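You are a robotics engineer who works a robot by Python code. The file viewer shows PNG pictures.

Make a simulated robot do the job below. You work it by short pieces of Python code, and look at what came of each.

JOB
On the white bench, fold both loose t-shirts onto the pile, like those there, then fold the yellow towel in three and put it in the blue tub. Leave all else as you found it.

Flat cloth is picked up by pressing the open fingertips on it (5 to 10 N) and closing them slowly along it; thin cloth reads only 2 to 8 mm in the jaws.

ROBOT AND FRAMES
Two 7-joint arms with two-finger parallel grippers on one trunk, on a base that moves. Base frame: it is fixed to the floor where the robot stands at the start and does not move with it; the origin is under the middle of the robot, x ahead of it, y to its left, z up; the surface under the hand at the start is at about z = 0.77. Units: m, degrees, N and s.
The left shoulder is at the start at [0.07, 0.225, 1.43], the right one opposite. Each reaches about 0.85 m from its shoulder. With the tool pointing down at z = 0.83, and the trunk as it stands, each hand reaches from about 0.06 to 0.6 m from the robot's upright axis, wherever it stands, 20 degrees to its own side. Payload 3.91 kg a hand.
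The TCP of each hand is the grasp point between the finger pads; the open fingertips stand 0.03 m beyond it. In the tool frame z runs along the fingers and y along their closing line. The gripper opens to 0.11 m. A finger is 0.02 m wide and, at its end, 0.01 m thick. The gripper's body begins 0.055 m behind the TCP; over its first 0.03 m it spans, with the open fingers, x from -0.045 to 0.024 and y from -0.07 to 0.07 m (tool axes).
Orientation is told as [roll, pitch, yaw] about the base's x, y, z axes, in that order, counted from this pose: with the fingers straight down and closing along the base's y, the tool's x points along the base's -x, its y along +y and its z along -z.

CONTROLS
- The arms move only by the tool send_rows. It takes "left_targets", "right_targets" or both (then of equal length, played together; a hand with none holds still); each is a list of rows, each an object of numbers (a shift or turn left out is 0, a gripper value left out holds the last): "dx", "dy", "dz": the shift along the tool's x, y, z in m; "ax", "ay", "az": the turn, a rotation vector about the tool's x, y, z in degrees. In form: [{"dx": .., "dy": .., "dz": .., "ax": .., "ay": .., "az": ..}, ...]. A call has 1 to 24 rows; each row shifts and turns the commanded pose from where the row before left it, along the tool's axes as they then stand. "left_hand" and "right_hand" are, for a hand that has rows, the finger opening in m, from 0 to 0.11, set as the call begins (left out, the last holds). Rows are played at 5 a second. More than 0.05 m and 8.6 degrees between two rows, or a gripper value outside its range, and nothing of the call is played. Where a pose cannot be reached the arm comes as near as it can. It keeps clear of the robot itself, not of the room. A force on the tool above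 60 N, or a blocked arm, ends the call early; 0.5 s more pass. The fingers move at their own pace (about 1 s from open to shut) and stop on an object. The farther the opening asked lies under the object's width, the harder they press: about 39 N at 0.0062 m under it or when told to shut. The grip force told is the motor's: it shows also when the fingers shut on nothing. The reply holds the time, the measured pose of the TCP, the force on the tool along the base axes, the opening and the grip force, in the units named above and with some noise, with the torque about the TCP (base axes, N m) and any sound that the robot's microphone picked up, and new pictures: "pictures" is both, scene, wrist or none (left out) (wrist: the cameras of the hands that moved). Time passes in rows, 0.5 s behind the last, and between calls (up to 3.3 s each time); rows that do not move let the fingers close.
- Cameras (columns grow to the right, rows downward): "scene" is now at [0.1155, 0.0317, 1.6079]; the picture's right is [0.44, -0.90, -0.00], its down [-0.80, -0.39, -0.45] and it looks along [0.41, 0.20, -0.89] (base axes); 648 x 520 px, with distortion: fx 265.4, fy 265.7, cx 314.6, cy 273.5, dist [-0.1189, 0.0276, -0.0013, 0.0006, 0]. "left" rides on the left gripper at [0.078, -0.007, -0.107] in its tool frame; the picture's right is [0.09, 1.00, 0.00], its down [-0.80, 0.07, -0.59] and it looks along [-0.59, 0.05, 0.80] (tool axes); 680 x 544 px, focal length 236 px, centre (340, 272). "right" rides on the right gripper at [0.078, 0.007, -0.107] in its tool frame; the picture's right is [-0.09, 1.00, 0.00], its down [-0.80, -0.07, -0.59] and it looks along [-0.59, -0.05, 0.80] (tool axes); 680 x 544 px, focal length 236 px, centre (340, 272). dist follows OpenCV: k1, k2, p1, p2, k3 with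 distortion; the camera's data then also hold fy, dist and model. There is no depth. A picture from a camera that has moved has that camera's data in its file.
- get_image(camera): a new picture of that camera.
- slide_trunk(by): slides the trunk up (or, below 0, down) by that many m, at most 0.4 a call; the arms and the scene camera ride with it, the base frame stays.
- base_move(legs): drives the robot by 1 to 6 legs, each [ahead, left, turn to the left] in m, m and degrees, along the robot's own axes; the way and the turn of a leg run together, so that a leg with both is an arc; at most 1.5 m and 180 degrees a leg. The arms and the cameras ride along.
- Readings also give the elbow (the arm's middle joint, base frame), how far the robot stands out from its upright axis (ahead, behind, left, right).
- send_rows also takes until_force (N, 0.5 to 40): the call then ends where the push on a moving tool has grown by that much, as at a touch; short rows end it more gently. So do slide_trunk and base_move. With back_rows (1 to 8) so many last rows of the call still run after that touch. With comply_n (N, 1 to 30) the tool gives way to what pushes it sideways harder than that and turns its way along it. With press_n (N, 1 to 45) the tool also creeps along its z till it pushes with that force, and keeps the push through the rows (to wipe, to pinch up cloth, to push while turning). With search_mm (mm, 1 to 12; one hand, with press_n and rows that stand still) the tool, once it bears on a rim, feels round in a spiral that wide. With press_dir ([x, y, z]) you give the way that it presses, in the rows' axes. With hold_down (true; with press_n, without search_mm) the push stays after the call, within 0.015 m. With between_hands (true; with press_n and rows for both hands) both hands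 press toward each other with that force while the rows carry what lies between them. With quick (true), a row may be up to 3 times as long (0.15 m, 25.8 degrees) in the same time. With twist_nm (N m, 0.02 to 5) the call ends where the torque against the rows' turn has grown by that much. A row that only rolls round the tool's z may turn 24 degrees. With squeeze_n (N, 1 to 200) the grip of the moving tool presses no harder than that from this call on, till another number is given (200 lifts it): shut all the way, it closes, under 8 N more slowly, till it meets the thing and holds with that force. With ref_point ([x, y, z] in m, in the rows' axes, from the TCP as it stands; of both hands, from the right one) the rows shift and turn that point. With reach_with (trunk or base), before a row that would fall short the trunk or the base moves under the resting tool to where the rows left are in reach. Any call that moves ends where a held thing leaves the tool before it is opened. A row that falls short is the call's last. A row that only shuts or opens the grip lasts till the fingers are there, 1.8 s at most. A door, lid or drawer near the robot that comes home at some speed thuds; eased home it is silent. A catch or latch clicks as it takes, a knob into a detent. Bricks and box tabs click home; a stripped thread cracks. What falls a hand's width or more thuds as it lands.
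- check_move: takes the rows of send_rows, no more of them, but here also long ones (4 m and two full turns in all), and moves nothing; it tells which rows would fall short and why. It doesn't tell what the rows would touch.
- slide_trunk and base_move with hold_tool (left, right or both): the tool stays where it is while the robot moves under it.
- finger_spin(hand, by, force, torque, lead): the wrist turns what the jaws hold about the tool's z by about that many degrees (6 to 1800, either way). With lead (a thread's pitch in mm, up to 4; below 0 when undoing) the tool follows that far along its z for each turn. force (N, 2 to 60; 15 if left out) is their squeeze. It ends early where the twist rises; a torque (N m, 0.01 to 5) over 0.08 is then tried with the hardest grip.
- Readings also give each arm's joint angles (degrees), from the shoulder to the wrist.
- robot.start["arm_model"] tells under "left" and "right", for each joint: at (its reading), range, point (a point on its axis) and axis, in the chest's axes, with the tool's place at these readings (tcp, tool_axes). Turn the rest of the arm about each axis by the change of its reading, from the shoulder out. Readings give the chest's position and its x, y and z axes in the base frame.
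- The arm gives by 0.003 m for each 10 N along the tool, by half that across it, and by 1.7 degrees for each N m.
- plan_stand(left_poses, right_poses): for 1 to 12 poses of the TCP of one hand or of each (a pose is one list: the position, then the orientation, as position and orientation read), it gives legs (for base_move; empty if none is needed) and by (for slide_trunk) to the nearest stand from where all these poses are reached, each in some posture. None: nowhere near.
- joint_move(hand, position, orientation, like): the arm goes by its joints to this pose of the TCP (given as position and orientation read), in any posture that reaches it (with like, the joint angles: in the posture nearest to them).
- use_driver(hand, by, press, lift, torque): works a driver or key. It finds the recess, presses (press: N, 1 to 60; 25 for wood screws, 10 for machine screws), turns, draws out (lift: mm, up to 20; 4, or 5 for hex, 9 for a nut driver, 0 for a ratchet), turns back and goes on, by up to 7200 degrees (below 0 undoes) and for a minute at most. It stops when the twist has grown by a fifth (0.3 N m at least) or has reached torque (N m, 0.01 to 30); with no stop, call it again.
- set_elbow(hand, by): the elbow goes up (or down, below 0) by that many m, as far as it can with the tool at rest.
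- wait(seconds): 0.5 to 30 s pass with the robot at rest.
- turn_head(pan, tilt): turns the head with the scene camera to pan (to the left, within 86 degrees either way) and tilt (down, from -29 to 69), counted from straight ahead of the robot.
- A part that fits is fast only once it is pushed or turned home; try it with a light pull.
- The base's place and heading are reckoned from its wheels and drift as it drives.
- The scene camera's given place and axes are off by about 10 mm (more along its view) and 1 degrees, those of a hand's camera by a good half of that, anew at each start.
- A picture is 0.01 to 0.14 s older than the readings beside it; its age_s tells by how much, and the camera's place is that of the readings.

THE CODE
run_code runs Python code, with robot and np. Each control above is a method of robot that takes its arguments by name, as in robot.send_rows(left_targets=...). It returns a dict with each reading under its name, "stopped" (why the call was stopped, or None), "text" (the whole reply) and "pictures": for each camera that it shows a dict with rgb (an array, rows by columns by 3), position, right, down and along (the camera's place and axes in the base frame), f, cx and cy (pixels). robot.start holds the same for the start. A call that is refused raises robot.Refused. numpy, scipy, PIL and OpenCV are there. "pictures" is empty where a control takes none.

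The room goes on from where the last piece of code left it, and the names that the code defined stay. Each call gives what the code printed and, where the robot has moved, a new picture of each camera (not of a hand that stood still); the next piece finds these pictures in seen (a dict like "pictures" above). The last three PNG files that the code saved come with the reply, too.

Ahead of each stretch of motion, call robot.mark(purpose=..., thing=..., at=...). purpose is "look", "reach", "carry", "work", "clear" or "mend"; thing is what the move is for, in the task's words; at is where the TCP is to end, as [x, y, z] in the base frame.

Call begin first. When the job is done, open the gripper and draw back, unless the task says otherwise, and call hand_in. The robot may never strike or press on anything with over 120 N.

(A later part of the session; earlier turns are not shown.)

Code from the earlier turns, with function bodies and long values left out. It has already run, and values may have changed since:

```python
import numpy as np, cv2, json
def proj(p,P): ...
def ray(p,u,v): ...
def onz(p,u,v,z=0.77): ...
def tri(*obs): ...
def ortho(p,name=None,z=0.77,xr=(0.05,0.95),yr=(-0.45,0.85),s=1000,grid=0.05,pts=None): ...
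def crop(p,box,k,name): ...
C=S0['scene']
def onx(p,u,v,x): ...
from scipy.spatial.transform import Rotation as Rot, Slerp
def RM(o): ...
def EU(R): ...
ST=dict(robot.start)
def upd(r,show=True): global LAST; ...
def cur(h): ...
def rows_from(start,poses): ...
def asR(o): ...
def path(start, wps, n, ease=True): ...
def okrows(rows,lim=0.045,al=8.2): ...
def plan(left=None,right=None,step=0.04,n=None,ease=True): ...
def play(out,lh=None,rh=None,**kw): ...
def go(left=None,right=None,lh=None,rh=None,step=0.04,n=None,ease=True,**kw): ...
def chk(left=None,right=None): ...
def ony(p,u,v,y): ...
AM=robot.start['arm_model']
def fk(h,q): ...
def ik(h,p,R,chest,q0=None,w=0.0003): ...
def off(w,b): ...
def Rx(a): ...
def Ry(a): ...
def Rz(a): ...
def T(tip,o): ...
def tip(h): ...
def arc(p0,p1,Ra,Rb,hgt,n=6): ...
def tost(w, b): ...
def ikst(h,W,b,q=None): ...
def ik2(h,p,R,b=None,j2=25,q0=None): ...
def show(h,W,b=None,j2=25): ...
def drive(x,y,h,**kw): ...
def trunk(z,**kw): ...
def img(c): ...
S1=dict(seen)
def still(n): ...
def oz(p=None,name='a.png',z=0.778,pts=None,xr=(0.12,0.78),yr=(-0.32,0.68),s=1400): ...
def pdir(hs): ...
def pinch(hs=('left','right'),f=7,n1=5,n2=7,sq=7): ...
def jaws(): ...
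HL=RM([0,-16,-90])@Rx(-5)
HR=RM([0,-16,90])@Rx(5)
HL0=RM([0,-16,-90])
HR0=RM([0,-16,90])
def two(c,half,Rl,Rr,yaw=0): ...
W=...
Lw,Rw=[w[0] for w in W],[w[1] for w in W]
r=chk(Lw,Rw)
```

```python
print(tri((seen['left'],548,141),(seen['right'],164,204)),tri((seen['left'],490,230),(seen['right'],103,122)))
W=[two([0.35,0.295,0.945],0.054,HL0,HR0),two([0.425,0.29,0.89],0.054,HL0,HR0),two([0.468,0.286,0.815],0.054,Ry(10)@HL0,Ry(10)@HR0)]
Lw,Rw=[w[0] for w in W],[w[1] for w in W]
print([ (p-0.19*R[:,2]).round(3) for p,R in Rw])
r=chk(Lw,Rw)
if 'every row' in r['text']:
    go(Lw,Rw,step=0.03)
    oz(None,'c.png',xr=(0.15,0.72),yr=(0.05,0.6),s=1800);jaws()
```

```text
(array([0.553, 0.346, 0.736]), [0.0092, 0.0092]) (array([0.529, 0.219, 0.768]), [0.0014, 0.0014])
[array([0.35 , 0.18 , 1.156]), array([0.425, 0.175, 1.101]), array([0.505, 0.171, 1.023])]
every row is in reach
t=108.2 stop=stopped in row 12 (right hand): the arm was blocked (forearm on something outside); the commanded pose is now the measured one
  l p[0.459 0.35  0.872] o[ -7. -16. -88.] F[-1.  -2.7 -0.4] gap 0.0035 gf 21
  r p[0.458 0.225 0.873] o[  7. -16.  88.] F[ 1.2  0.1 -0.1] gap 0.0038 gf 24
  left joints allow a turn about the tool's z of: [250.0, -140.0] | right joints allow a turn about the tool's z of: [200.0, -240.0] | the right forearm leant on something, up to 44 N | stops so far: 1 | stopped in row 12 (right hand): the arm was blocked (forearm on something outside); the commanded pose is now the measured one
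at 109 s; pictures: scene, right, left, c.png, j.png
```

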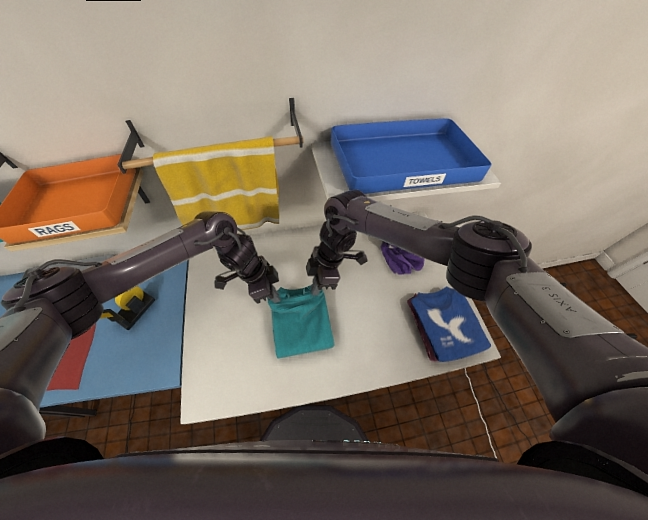

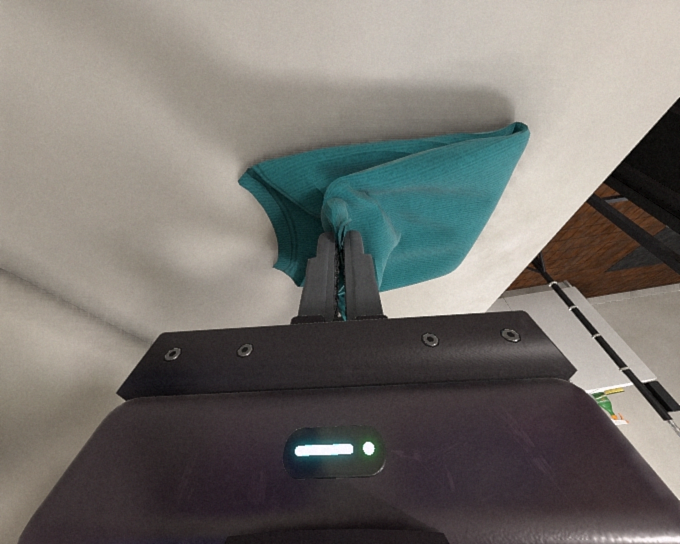

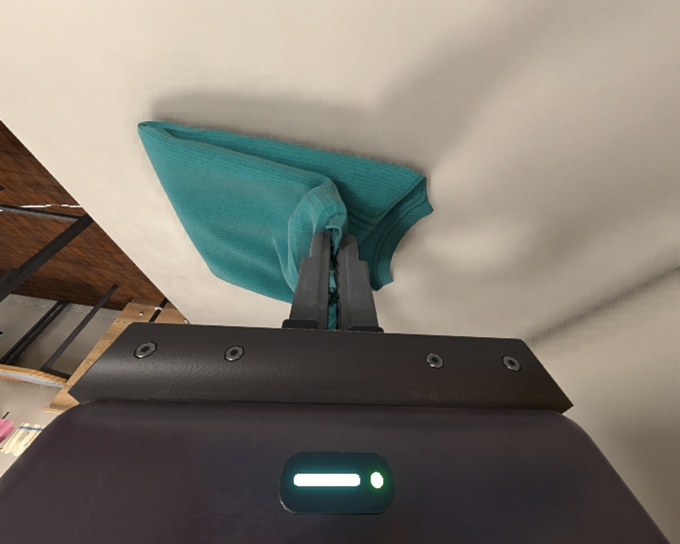

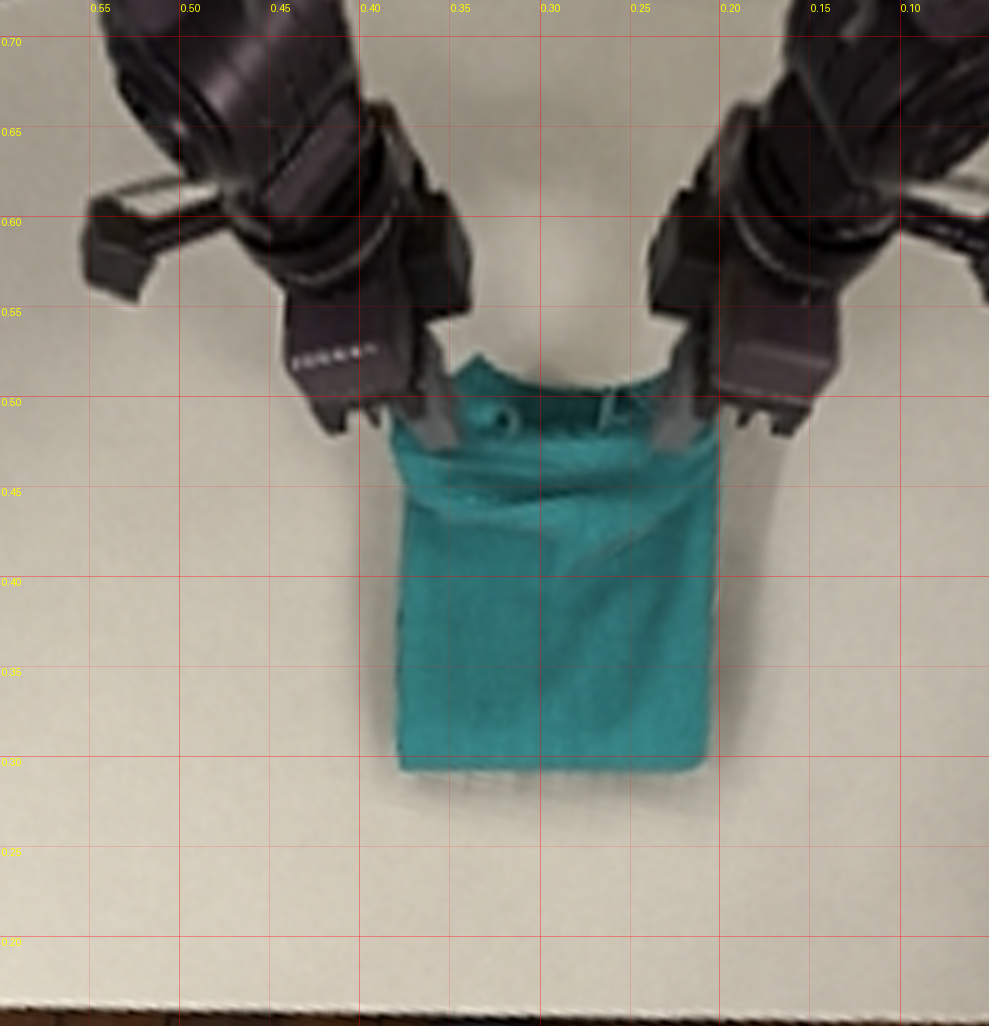

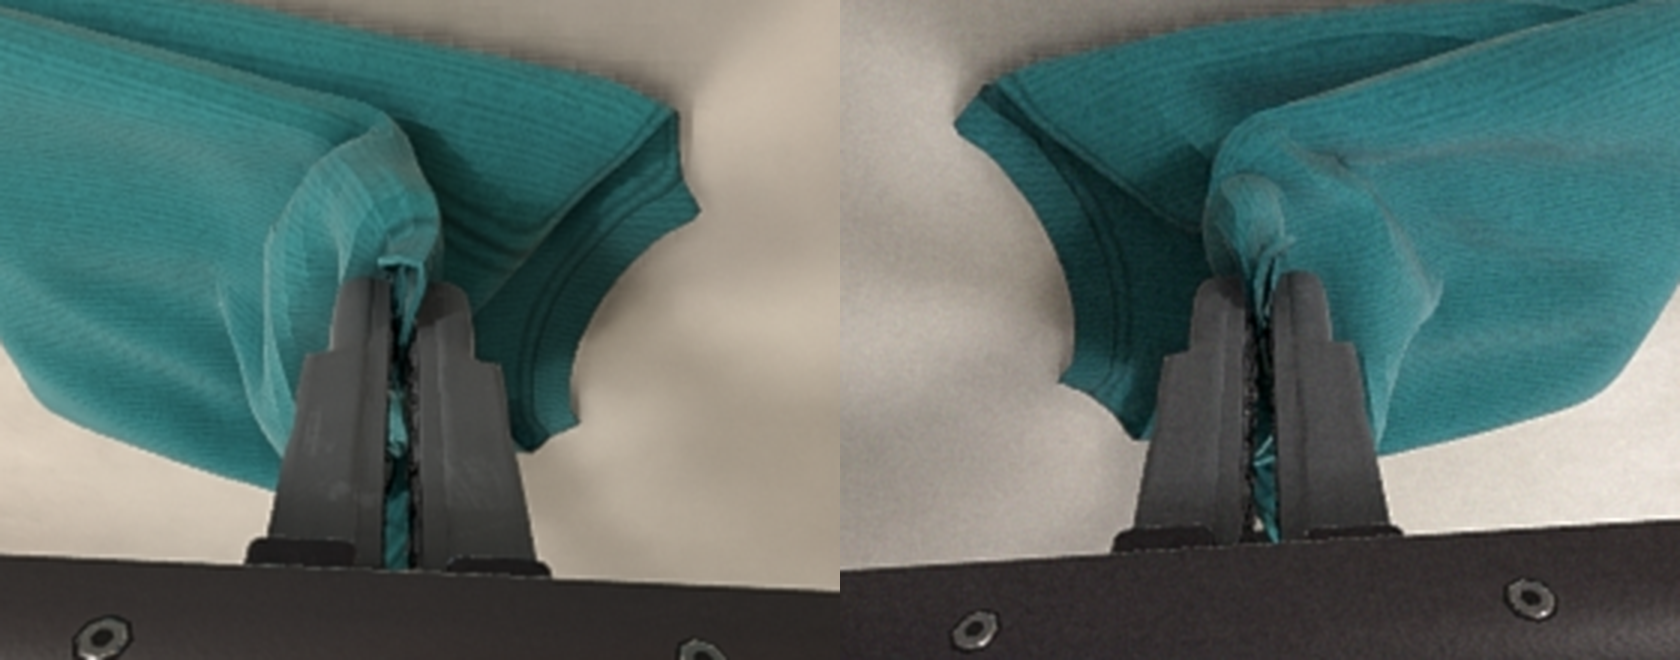

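```python
def armpts(h,q=None):
    q=ST[h+'_joint angles'] if q is None else q
    A=np.array(ST['chest axes']).T;a,B,pts=fk(h,q)
    return pts@A.T+ST['chest position']
for h in('left','right'): print(h,ST[h+'_joint angles']);print(armpts(h))
S2=dict(seen)
crop(S1['scene'],(360,120,600,270),5,'a.png');crop(S2['scene'],(290,100,530,250),5,'b.png')
```

```text
left [54.2, 32.5, -77.9, 73.3, -64.9, -9.6, 43.7]
[[0.061 0.473 1.36 ]
 [0.076 0.542 1.36 ]
 [0.146 0.577 1.315]
 [0.316 0.64  1.209]
 [0.494 0.434 1.122]
 [0.478 0.404 1.055]
 [0.472 0.388 1.002]]
right [66.4, 7.0, -95.3, 48.0, -65.8, 5.2, 29.0]
[[-0.001  0.169  1.36 ]
 [-0.015  0.101  1.36 ]
 [ 0.063  0.074  1.324]
 [ 0.25   0.029  1.237]
 [ 0.482  0.156  1.129]
 [ 0.477  0.171  1.055]
 [ 0.471  0.187  1.003]]
at 109 s; pictures: a.png, b.png
```

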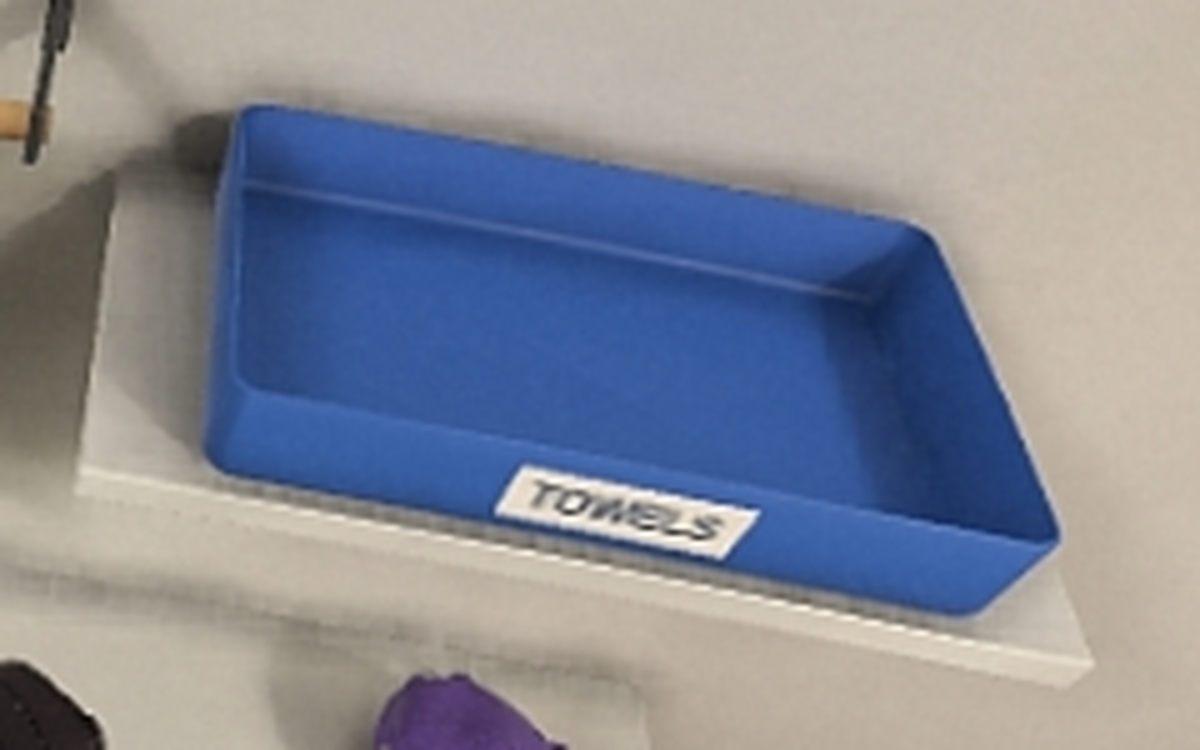

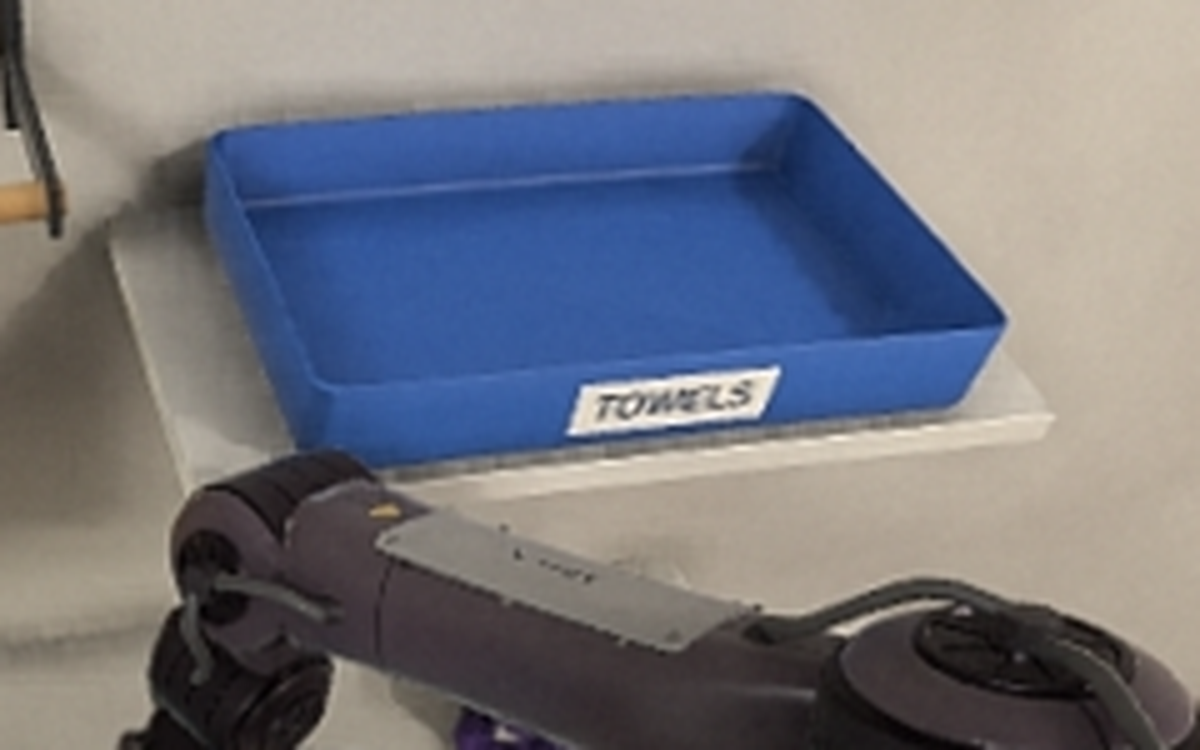

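```python
a=S1['scene'];b=S2['scene']
print('shelf fr',tri((C,1572/3,835/3),(a,360+1093/5,120+662/5),(b,290+1054/5,100+417/5)))
print('shelf fl',tri((C,1004/3,617/3),(a,360+80/5,120+466/5)))
print('tub fr top',tri((C,1552/3,768/3),(a,360+1058/5,120+540/5),(b,290+1005/5,100+320/5)))
print('tub fl top',tri((C,1084/3,585/3),(a,360+243/5,120+385/5),(b,290+322/5,100+385/5)))
print('tub bl top',tri((C,1170/3,424/3),(a,360+245/5,120+108/5),(b,290+218/5,100+133/5)))
print('tub br top',tri((C,1573/3,563/3),(a,360+922/5,120+228/5),(b,290+800/5,100+95/5)))
BOX={'shelf':([0.53,-0.30,1.075],[0.8,0.19,1.105]),'tub':([0.54,-0.245,1.10],[0.78,0.135,1.17]),
 'rail':([0.632,0.21,1.185],[0.668,0.64,1.225]),'brR':([0.63,0.215,1.16],[0.8,0.235,1.25]),'brL':([0.63,0.615,1.16],[0.8,0.635,1.25]),
 'towel':([0.615,0.285,0.96],[0.68,0.57,1.23]),'wall':([0.775,-2,0],[1,2,3]),'bench':([0.17,-0.29,0.73],[0.78,1.6,0.771]),
 'ragshelf':([0.54,0.68,1.0],[0.8,1.1,1.17]),'tape':([0.46,0.72,0.77],[0.62,0.92,0.89])}
def dbox(P,bx):
    lo,hi=np.array(bx[0]),np.array(bx[1]);return np.linalg.norm(np.maximum(np.maximum(lo-P,P-hi),0),axis=-1)
def spheres(h,pts,p,R):
    S=[(pts[3],0.075,'elbow'),(pts[4],0.07,'j5'),(pts[5],0.065,'j6'),(pts[6],0.05,'j7')]
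    S+=[(pts[3]+(pts[4]-pts[3])*u,0.055,'fore') for u in(.25,.5,.75)]
    S+=[(p+R@np.array([0.078,0,-0.107]),0.025,'cam')]
    S+=[(p+R@np.array([x,y,z]),0.004,'body') for x in(-0.045,0.024) for y in(-0.07,0,0.07) for z in(-0.055,-0.11)]
    return S
def jac(h,q):
    m=AM[h];T_=np.eye(4);ax=[];pt=[]
    for i in range(7):
        a=np.array(m['axis'][i]);a=a/np.linalg.norm(a);p=np.array(m['point'][i])
        ax.append(T_[:3,:3]@a);pt.append(T_[:3,:3]@p+T_[:3,3])
        Rr=Rot.from_rotvec(a*np.radians(q[i]-m['at'][i])).as_matrix()
        A=np.eye(4);A[:3,:3]=Rr;A[:3,3]=p-Rr@p;T_=T_@A
    tp=T_[:3,:3]@np.array(m['tcp'])+T_[:3,3];B=T_[:3,:3]@np.array(m['tool_axes']).T
    J=np.array([np.r_[np.cross(a,tp-p),0.3*a] for a,p in zip(ax,pt)]).T
    return tp,B,J,np.array(pt)
def emu(h,poses,q=None,chest=None,A=None):
    q=np.array(ST[h+'_joint angles'] if q is None else q,float)
    A=np.array(ST['chest axes']).T if A is None else A;c=np.array(ST['chest position'] if chest is None else chest)
    lo,hi=np.array(AM[h]['range']).T;out=[]
    for p,R in poses:
        tp=A.T@(p-c);TR=A.T@R
        for it in range(12):
            a,B,J,pts=jac(h,q);e=np.r_[tp-a,0.3*Rot.from_matrix(TR@B.T).as_rotvec()]
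            if np.linalg.norm(e)<3e-4:break
            e=e*min(1,0.02/np.linalg.norm(e))
            q=np.clip(q+np.degrees(J.T@np.linalg.solve(J@J.T+1e-5*np.eye(6),e)),lo,hi)
        out.append((q.copy(),pts@A.T+c))
    return out
def clear(left=None,right=None,skip=(),quiet=False):
    worst=1
    for h,w in(('left',left),('right',right)):
        if w is None:continue
        P=path(cur(h),w,30,False);E=emu(h,P);res={}
        for i,((p,R),(q,pts)) in enumerate(zip(P,E)):
            for c,r,n in spheres(h,pts,p,R):
                for k,bx in BOX.items():
                    if k in skip:continue
                    d=dbox(c,bx)-r
                    if k not in res or d<res[k][0]:res[k]=(round(float(d),3),n,i)
        near={k:v for k,v in res.items() if v[0]<0.06}
        worst=min([worst]+[v[0] for k,v in res.items() if k!='bench']+[res['bench'][0]+0.02])
        if not quiet:print(' clear',h,near,'q end',E[-1][0].round(0))
    return worst
def safe(left=None,right=None,skip=(),margin=0.02,**kw):
    a={}
    for h,w in(('left',left),('right',right)):
        if w is not None:a[h+'_targets']=rows_from(cur(h),path(cur(h),w,12,False))
    t=robot.check_move(**a)['text'];c=clear(left,right,skip)
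    if 'every row' not in t or c<margin:
        print('NOT PLAYED',t,c);raise RuntimeError('not played')
    return go(left,right,**kw)
# test of the model on the moves just made
P=[T([0.231,0.35,0.815],HL),T([0.226,0.347,0.778],HL),T([0.17,0.352,0.9],HL),T([0.27,0.354,0.965],HL0),cur('left')]
E=emu('left',path(P[0],P[1:],40,False),q=[-0.3,43.7,-54.1,115.2,-37.8,-52.7,23.7]);print(E[-1][0].round(0),ST['left_joint angles'])
P=[T([0.227,0.24,0.815],HR),T([0.226,0.239,0.778],HR),T([0.17,0.244,0.9],HR),T([0.27,0.246,0.965],HR0),cur('right')]
E=emu('right',path(P[0],P[1:],40,False),q=[12.6,36.6,-58.0,107.1,-56.3,-46.9,17.6]);print(E[-1][0].round(0),ST['right_joint angles'])
W=[two([0.466,0.286,0.818],0.054,Ry(-6)@HL0,Ry(-6)@HR0),two([0.505,0.286,0.82],0.054,Ry(-18)@HL0,Ry(-18)@HR0)]
Lw,Rw=[w[0] for w in W],[w[1] for w in W]
clear(Lw,Rw);clear(Lw[:1],Rw[:1]);chk(Lw,Rw)
```

```text
shelf fr (array([ 0.519, -0.277,  1.122]), [0.0073, 0.0062, 0.0046])
shelf fl (array([0.522, 0.177, 1.122]), [0.0002, 0.0002])
tub fr top (array([ 0.537, -0.231,  1.167]), [0.0012, 0.0044, 0.0033])
tub fl top (array([0.543, 0.122, 1.164]), [0.0014, 0.0051, 0.0041])
tub bl top (array([0.747, 0.121, 1.172]), [0.001, 0.0033, 0.0024])
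tub br top (array([ 0.751, -0.231,  1.169]), [0.0024, 0.0046, 0.0031])
[ 46.  30. -63.  71. -71. -18.  37.] [54.2, 32.5, -77.9, 73.3, -64.9, -9.6, 43.7]
[ 60.   6. -80.  43. -72.  -7.  20.] [66.4, 7.0, -95.3, 48.0, -65.8, 5.2, 29.0]
 clear left {'towel': (0.053, 'j5', 0)} q end [ 50.  37. -84.  82. -37. -27.  33.]
 clear right {'shelf': (-0.016, 'j5', 0), 'tub': (-0.006, 'j5', 0)} q end [ 61.  17. -98.  63. -39. -12.  24.]
 clear left {'towel': (0.051, 'j5', 0)} q end [ 50.  35. -81.  80. -51. -21.  40.]
 clear right {'shelf': (-0.017, 'j5', 0), 'tub': (-0.008, 'j5', 0)} q end [ 62.  14. -96.  60. -51.  -6.  28.]
every row is in reach
at 109 s; pictures: scene
```

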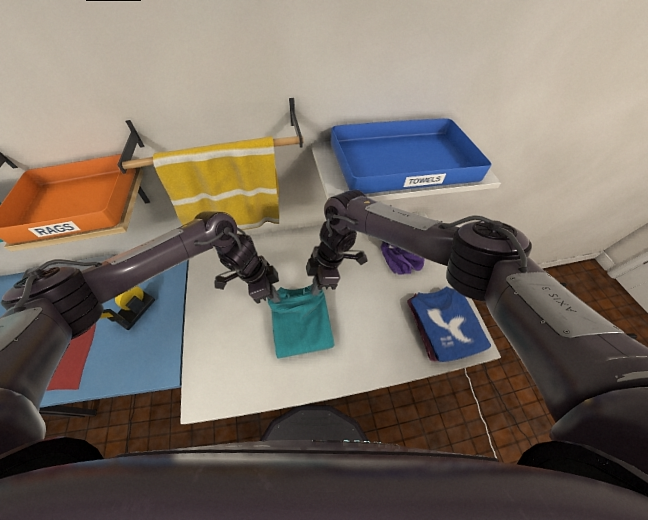

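```python
BOX['shelf']=([0.52,-0.30,1.075],[0.8,0.19,1.125])
W=[two([0.458,0.286,0.838],0.054,Ry(-4)@HL0,Ry(-4)@HR0),two([0.467,0.286,0.816],0.054,Ry(-10)@HL0,Ry(-10)@HR0)]
Lw,Rw=[w[0] for w in W],[w[1] for w in W]
E=emu('right',path(cur('right'),Rw,8,False));print([e[1][4] for e in E])
go(Lw,Rw,step=0.02)
oz(None,'c.png',xr=(0.15,0.72),yr=(0.05,0.6),s=1800);jaws()
```

```text
[array([0.475, 0.154, 1.128]), array([0.466, 0.151, 1.127]), array([0.458, 0.149, 1.125]), array([0.45 , 0.147, 1.122]), array([0.443, 0.145, 1.119]), array([0.436, 0.143, 1.114]), array([0.43 , 0.141, 1.104]), array([0.424, 0.14 , 1.092])]
t=111.0 stop=None
  l p[0.462 0.347 0.845] o[ 10. -16. -93.] F[-3.2 -2.3 -0.5] gap 0.0035 gf 21
  r p[0.463 0.223 0.844] o[-10. -16.  93.] F[-1.1  1.   0.6] gap 0.0038 gf 24
  left joints allow a turn about the tool's z of: [250.0, -230.0] | right joints allow a turn about the tool's z of: [230.0, -240.0] | the right forearm leant on something, up to 22 N | stops so far: 1
at 112 s; pictures: scene, right, left, c.png, j.png
```

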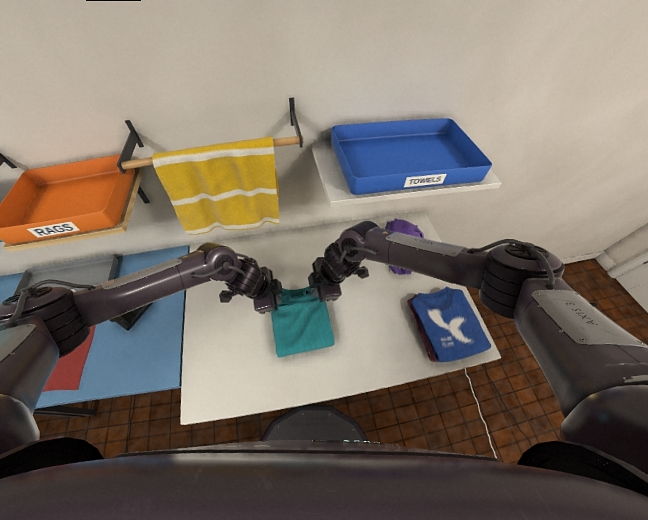

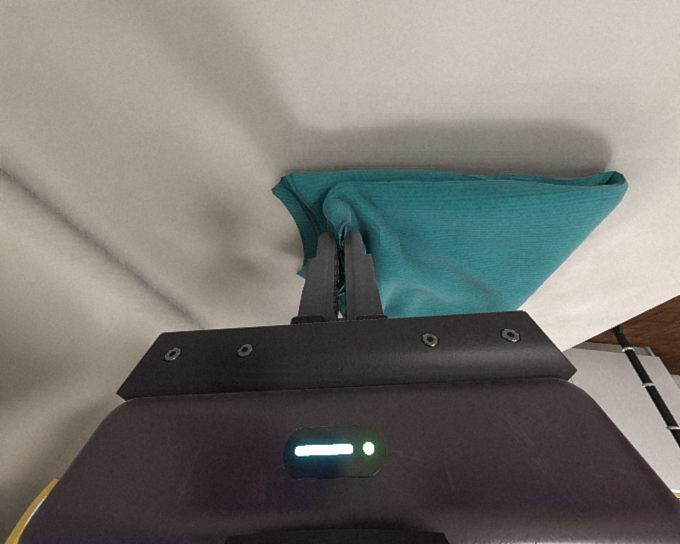

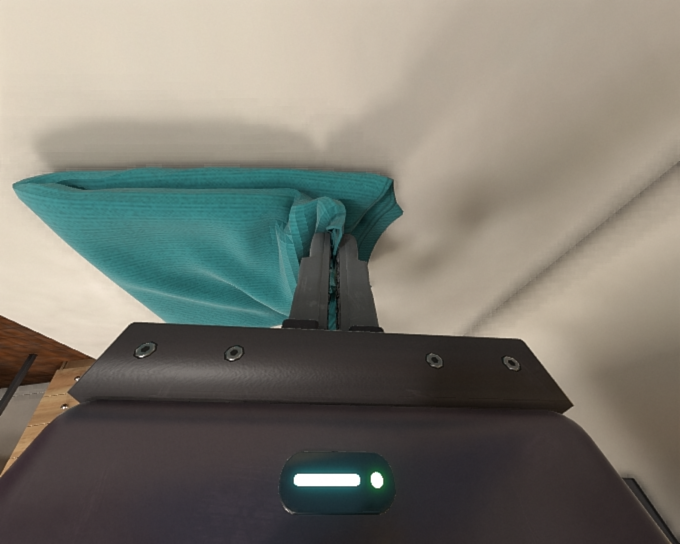

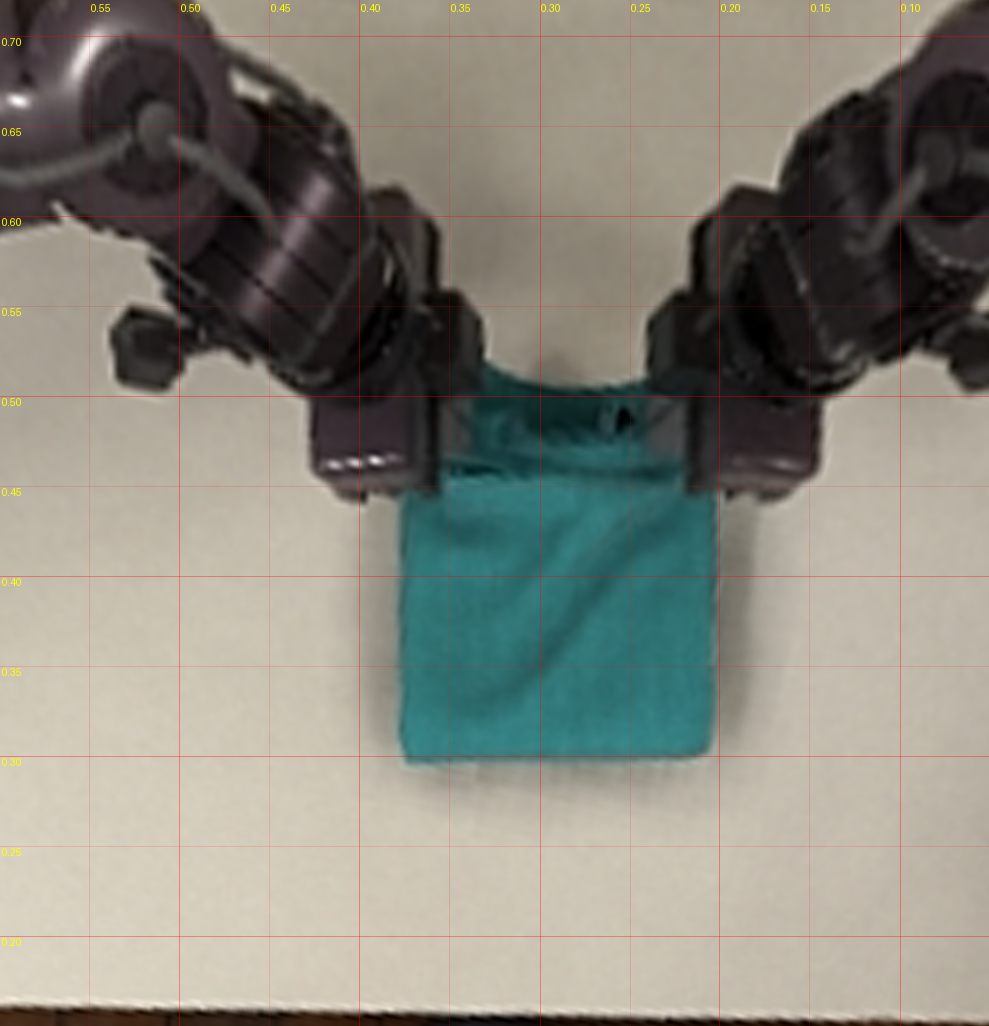

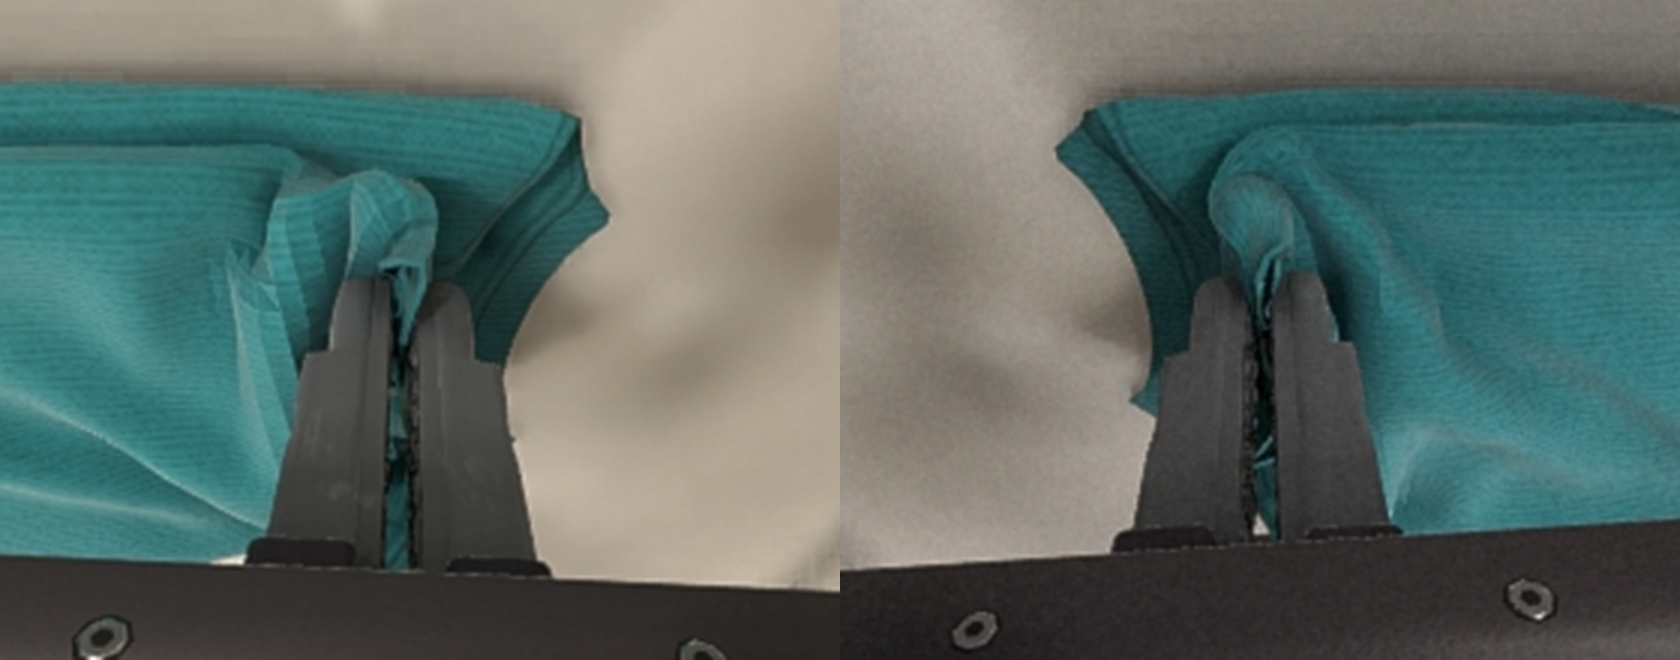

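```python
robot.mark(purpose='clear',thing='teal t-shirt',at=[0.33,0.40,0.92])
W=[two([0.474,0.286,0.816],0.054,Ry(-12)@HL0,Ry(-12)@HR0)]
go([w[0] for w in W],[w[1] for w in W],lh=0.028,rh=0.028,n=3)
W=[two([0.522,0.286,0.818],0.054,Ry(-24)@HL0,Ry(-24)@HR0),two([0.51,0.286,0.865],0.075,Ry(-24)@HL0,Ry(-24)@HR0)]
GR=RM([0,-10,90])
Lw=[w[0] for w in W]+[T([0.33,0.52,0.90],RM([0,-15,-40]))];Rw=[w[1] for w in W]+[T([0.33,0.25,0.87],Ry(-10)@GR)]
safe(Lw,Rw,lh=0.028,rh=0.028)
oz(None,'c.png',xr=(0.15,0.72),yr=(0.05,0.6),s=1800)
```

```text
t=113.7 stop=None
  l p[0.468 0.348 0.844] o[ 12. -16. -93.] F[-1.9 -3.2  0.6] gap 0.0285 gf 0
  r p[0.468 0.224 0.844] o[-12. -16.  93.] F[-1.   0.8  0.4] gap 0.0278 gf 0
  left joints allow a turn about the tool's z of: [250.0, -240.0] | right joints allow a turn about the tool's z of: [230.0, -230.0] | stops so far: 1
 clear left {} q end [ 35.  81. -76. 127. -43. -31.  90.]
 clear right {'shelf': (0.022, 'j5', 2), 'tub': (0.044, 'j5', 2)} q end [ 61.  29. -97. 102. -58. -32.  50.]
t=116.9 stop=None
  l p[0.323 0.525 0.93 ] o[  0. -15. -40.] F[-1.3 -0.2 -0.1] gap 0.0285 gf 0
  r p[0.325 0.245 0.899] o[-10. -10.  92.] F[ 1.2 -0.3  0.2] gap 0.0278 gf 0
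  left joints allow a turn about the tool's z of: [260.0, -80.0] | right joints allow a turn about the tool's z of: [290.0, -250.0] | stops so far: 1
at 117 s; pictures: scene, right, left, c.png
```

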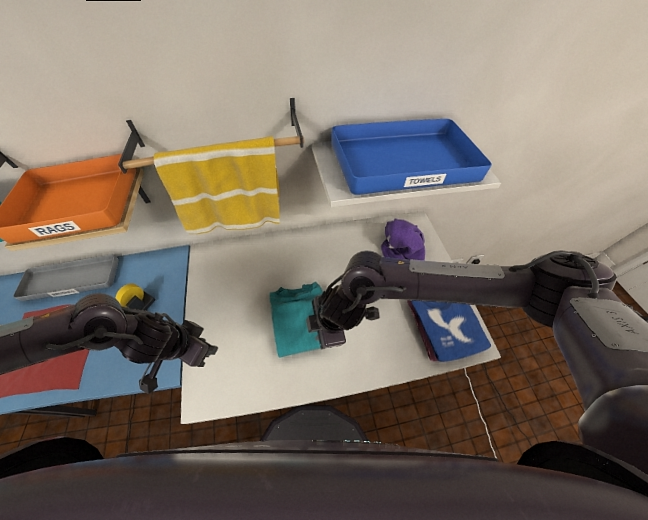

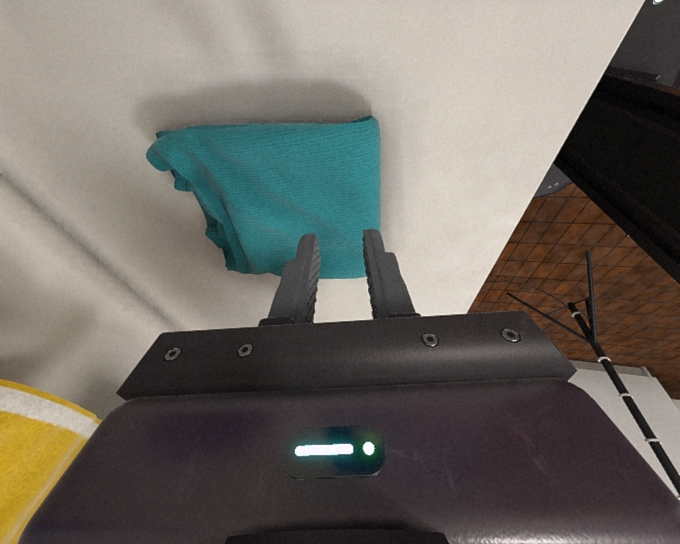

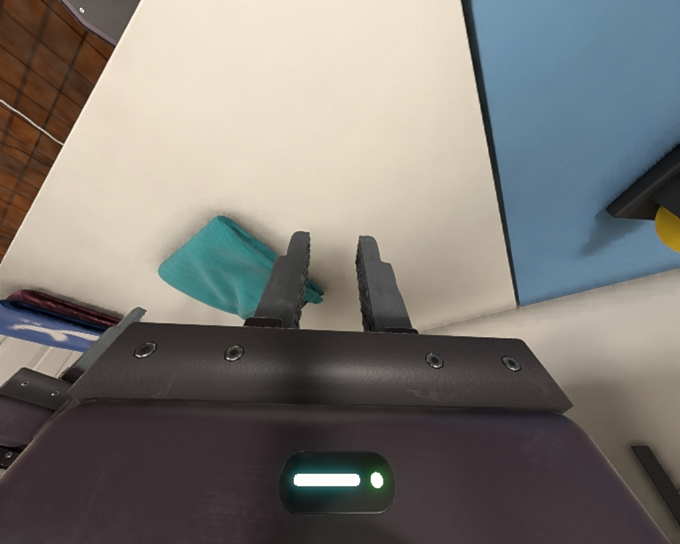

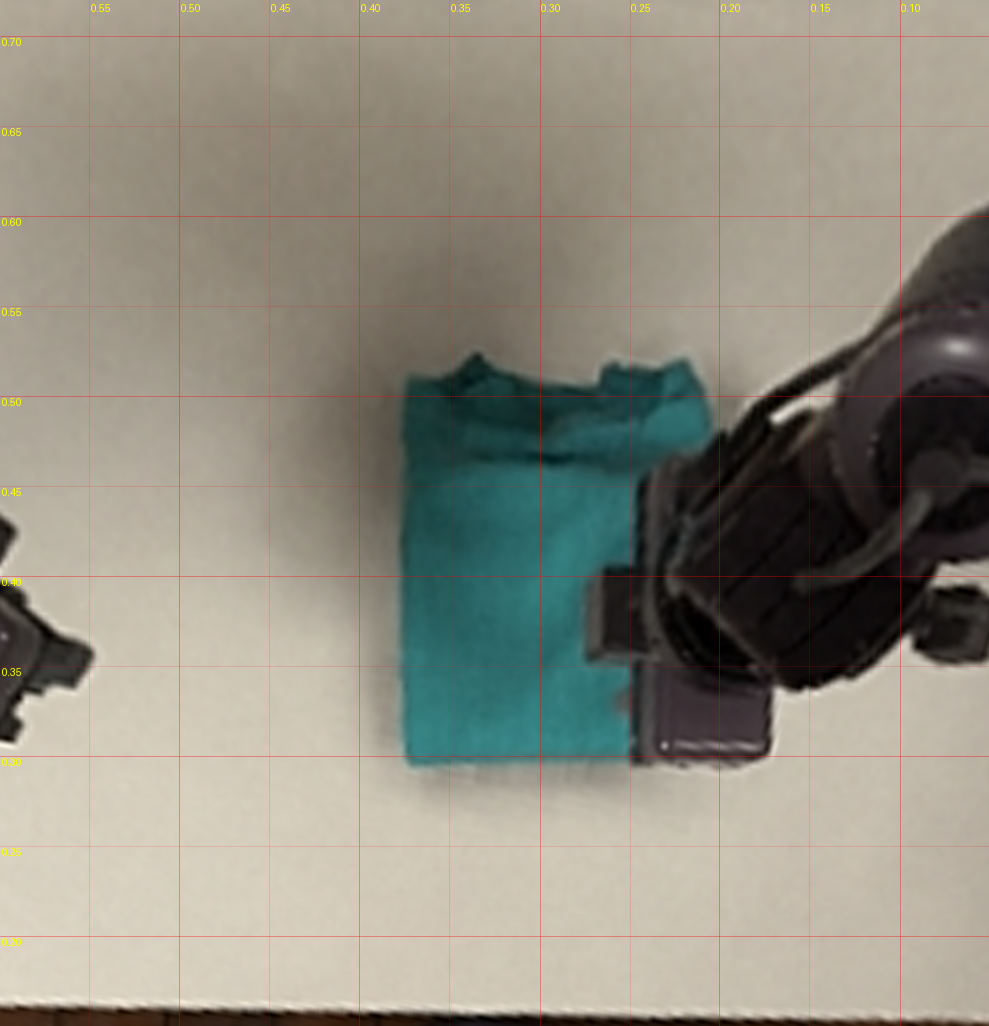

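```python
print(ST['left_elbow'],ST['right_elbow'],ST['left_joint angles'],ST['right_joint angles'])
robot.mark(purpose='reach',thing='teal t-shirt',at=[0.311,0.29,0.805])
upd(robot.set_elbow(hand='left',by=-0.2));upd(robot.set_elbow(hand='right',by=-0.1))
print(ST['left_elbow'],ST['right_elbow'],ST['left_joint angles'],ST['right_joint angles'])
GR=Ry(-8)@RM([0,-3,90])
safe([T([0.24,0.56,0.93],RM([0,-12,-15]))],[T([0.316,0.289,0.83],GR)],rh=0.052,lh=0.04)
oz(img('right'),'b.png',z=0.783,xr=(0.22,0.56),yr=(0.1,0.5),s=2500)
```

```text
[0.173, 0.82, 1.305] [0.185, -0.072, 1.223] [33.4, 80.3, -73.9, 127.8, -43.5, -32.0, 90.8] [60.2, 29.1, -96.5, 102.6, -57.4, -32.5, 49.7]
t=119.6 stop=None
  l p[0.324 0.524 0.93 ] o[  0. -15. -40.] F[-1.3 -0.1  1.3] gap 0.0285 gf 0
  r p[0.325 0.244 0.899] o[-10. -10.  92.] F[ 1.5  0.3 -0.3] gap 0.0278 gf 0
  stops so far: 1
t=120.9 stop=None
  l p[0.323 0.525 0.93 ] o[  0. -15. -40.] F[-0.4 -1.3  1.5] gap 0.0285 gf 0
  r p[0.324 0.246 0.899] o[-10. -10.  92.] F[-0.1  0.3 -0.4] gap 0.0278 gf 0
  stops so far: 1
[0.024, 0.719, 1.122] [0.105, -0.043, 1.127] [-23.7, 32.4, 8.9, 123.9, -81.7, -51.9, 66.4] [30.8, 26.1, -60.7, 99.9, -72.3, -49.7, 31.8]
 clear left {} q end [-46.  26.  23. 141. -83. -56.  88.]
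 clear right {} q end [ 31.  15. -67.  88. -72. -59.  35.]
t=122.3 stop=None
  l p[0.235 0.562 0.96 ] o[ -0. -12. -15.] F[-2.1 -1.8 -1. ] gap 0.0406 gf 0
  r p[0.313 0.287 0.86 ] o[-8. -3. 91.] F[0.9 0.4 2.2] gap 0.0517 gf 0
  left joints allow a turn about the tool's z of: [280.0, -80.0] | right joints allow a turn about the tool's z of: [290.0, -260.0] | stops so far: 1
at 122 s; pictures: scene, right, left, b.png
```

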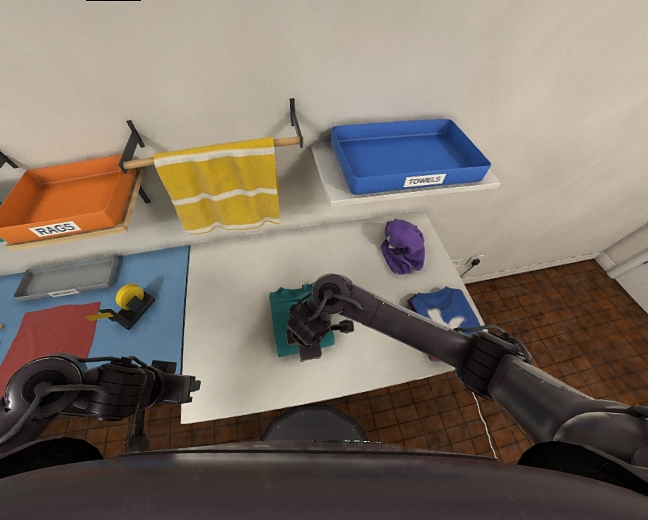

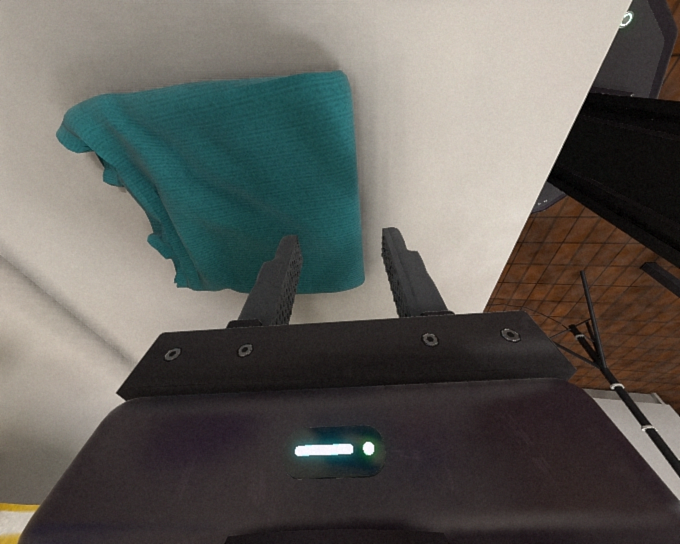

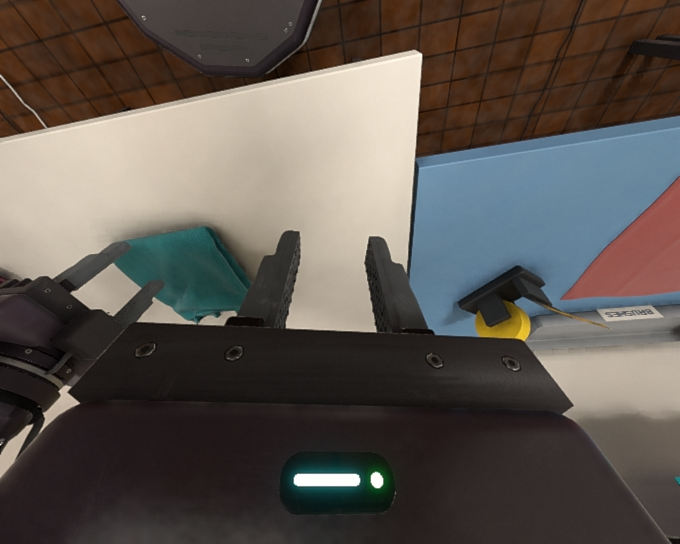

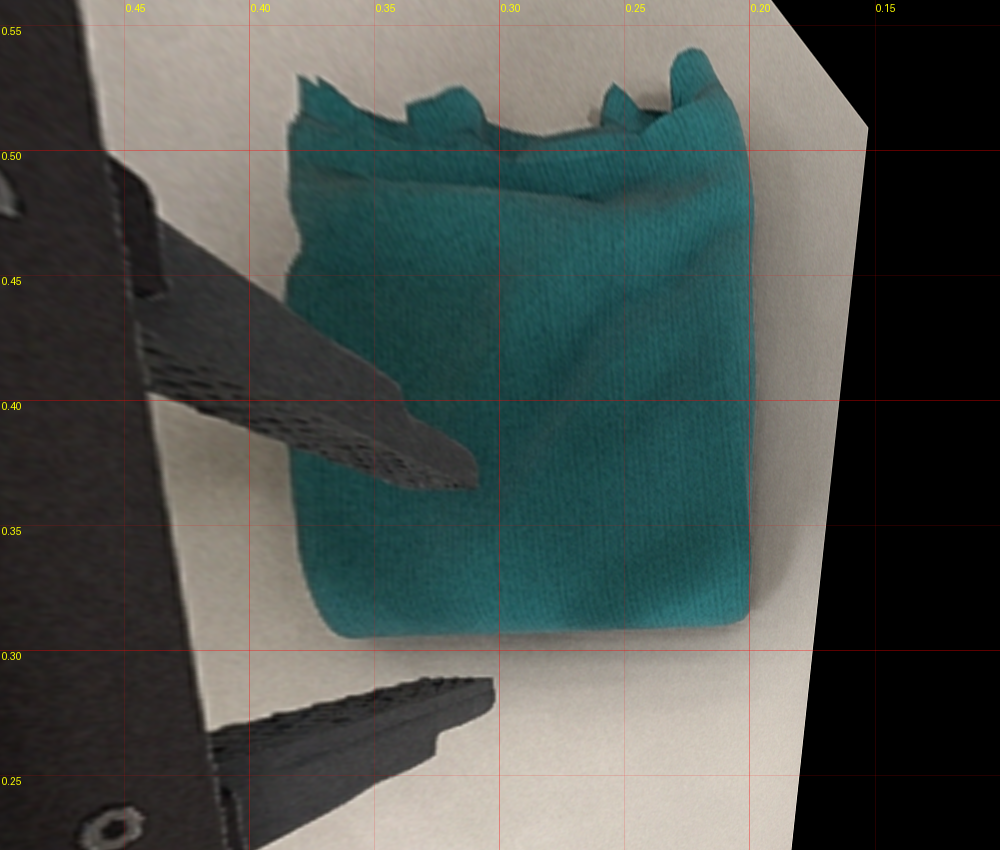

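```python
go(None,[T([0.324,0.288,0.781],GR)],n=4)
pinch(('right',),n1=5,n2=8);crop(img('right'),(60,60,500,360),3,'a.png');crop(img('left'),(60,180,300,360),4,'b.png')
```

```text
t=123.6 stop=None
  l p[0.235 0.562 0.96 ] o[ -0. -12. -15.] F[-2.3 -2.1 -1.4] gap 0.0406 gf 0
  r p[0.32  0.286 0.81 ] o[-8. -3. 90.] F[-0.1  1.2  1.5] gap 0.0517 gf 0
  right joints allow a turn about the tool's z of: [250.0, -250.0] | stops so far: 1
t=124.8 stop=None
  l p[0.234 0.562 0.96 ] o[ -0. -12. -15.] F[-2.4 -2.1 -1.3] gap 0.0406 gf 0
  r p[0.32  0.286 0.806] o[-8. -3. 90.] F[0.2 0.6 4.1] gap 0.0517 gf 0
  right joints allow a turn about the tool's z of: [240.0, -250.0] | stops so far: 1
  tips [array([0.324, 0.288, 0.776])]
t=130.1 stop=None
  l p[0.234 0.562 0.96 ] o[ -0. -12. -15.] F[-2.2 -2.1 -1.3] gap 0.0406 gf 0
  r p[0.321 0.286 0.806] o[-8. -3. 90.] F[1.6 0.8 7.3] gap 0.0085 gf 7
  right joints allow a turn about the tool's z of: [240.0, -250.0] | stops so far: 1
  tips [array([0.325, 0.288, 0.776])]
at 130 s; pictures: scene, right, a.png, b.png
```

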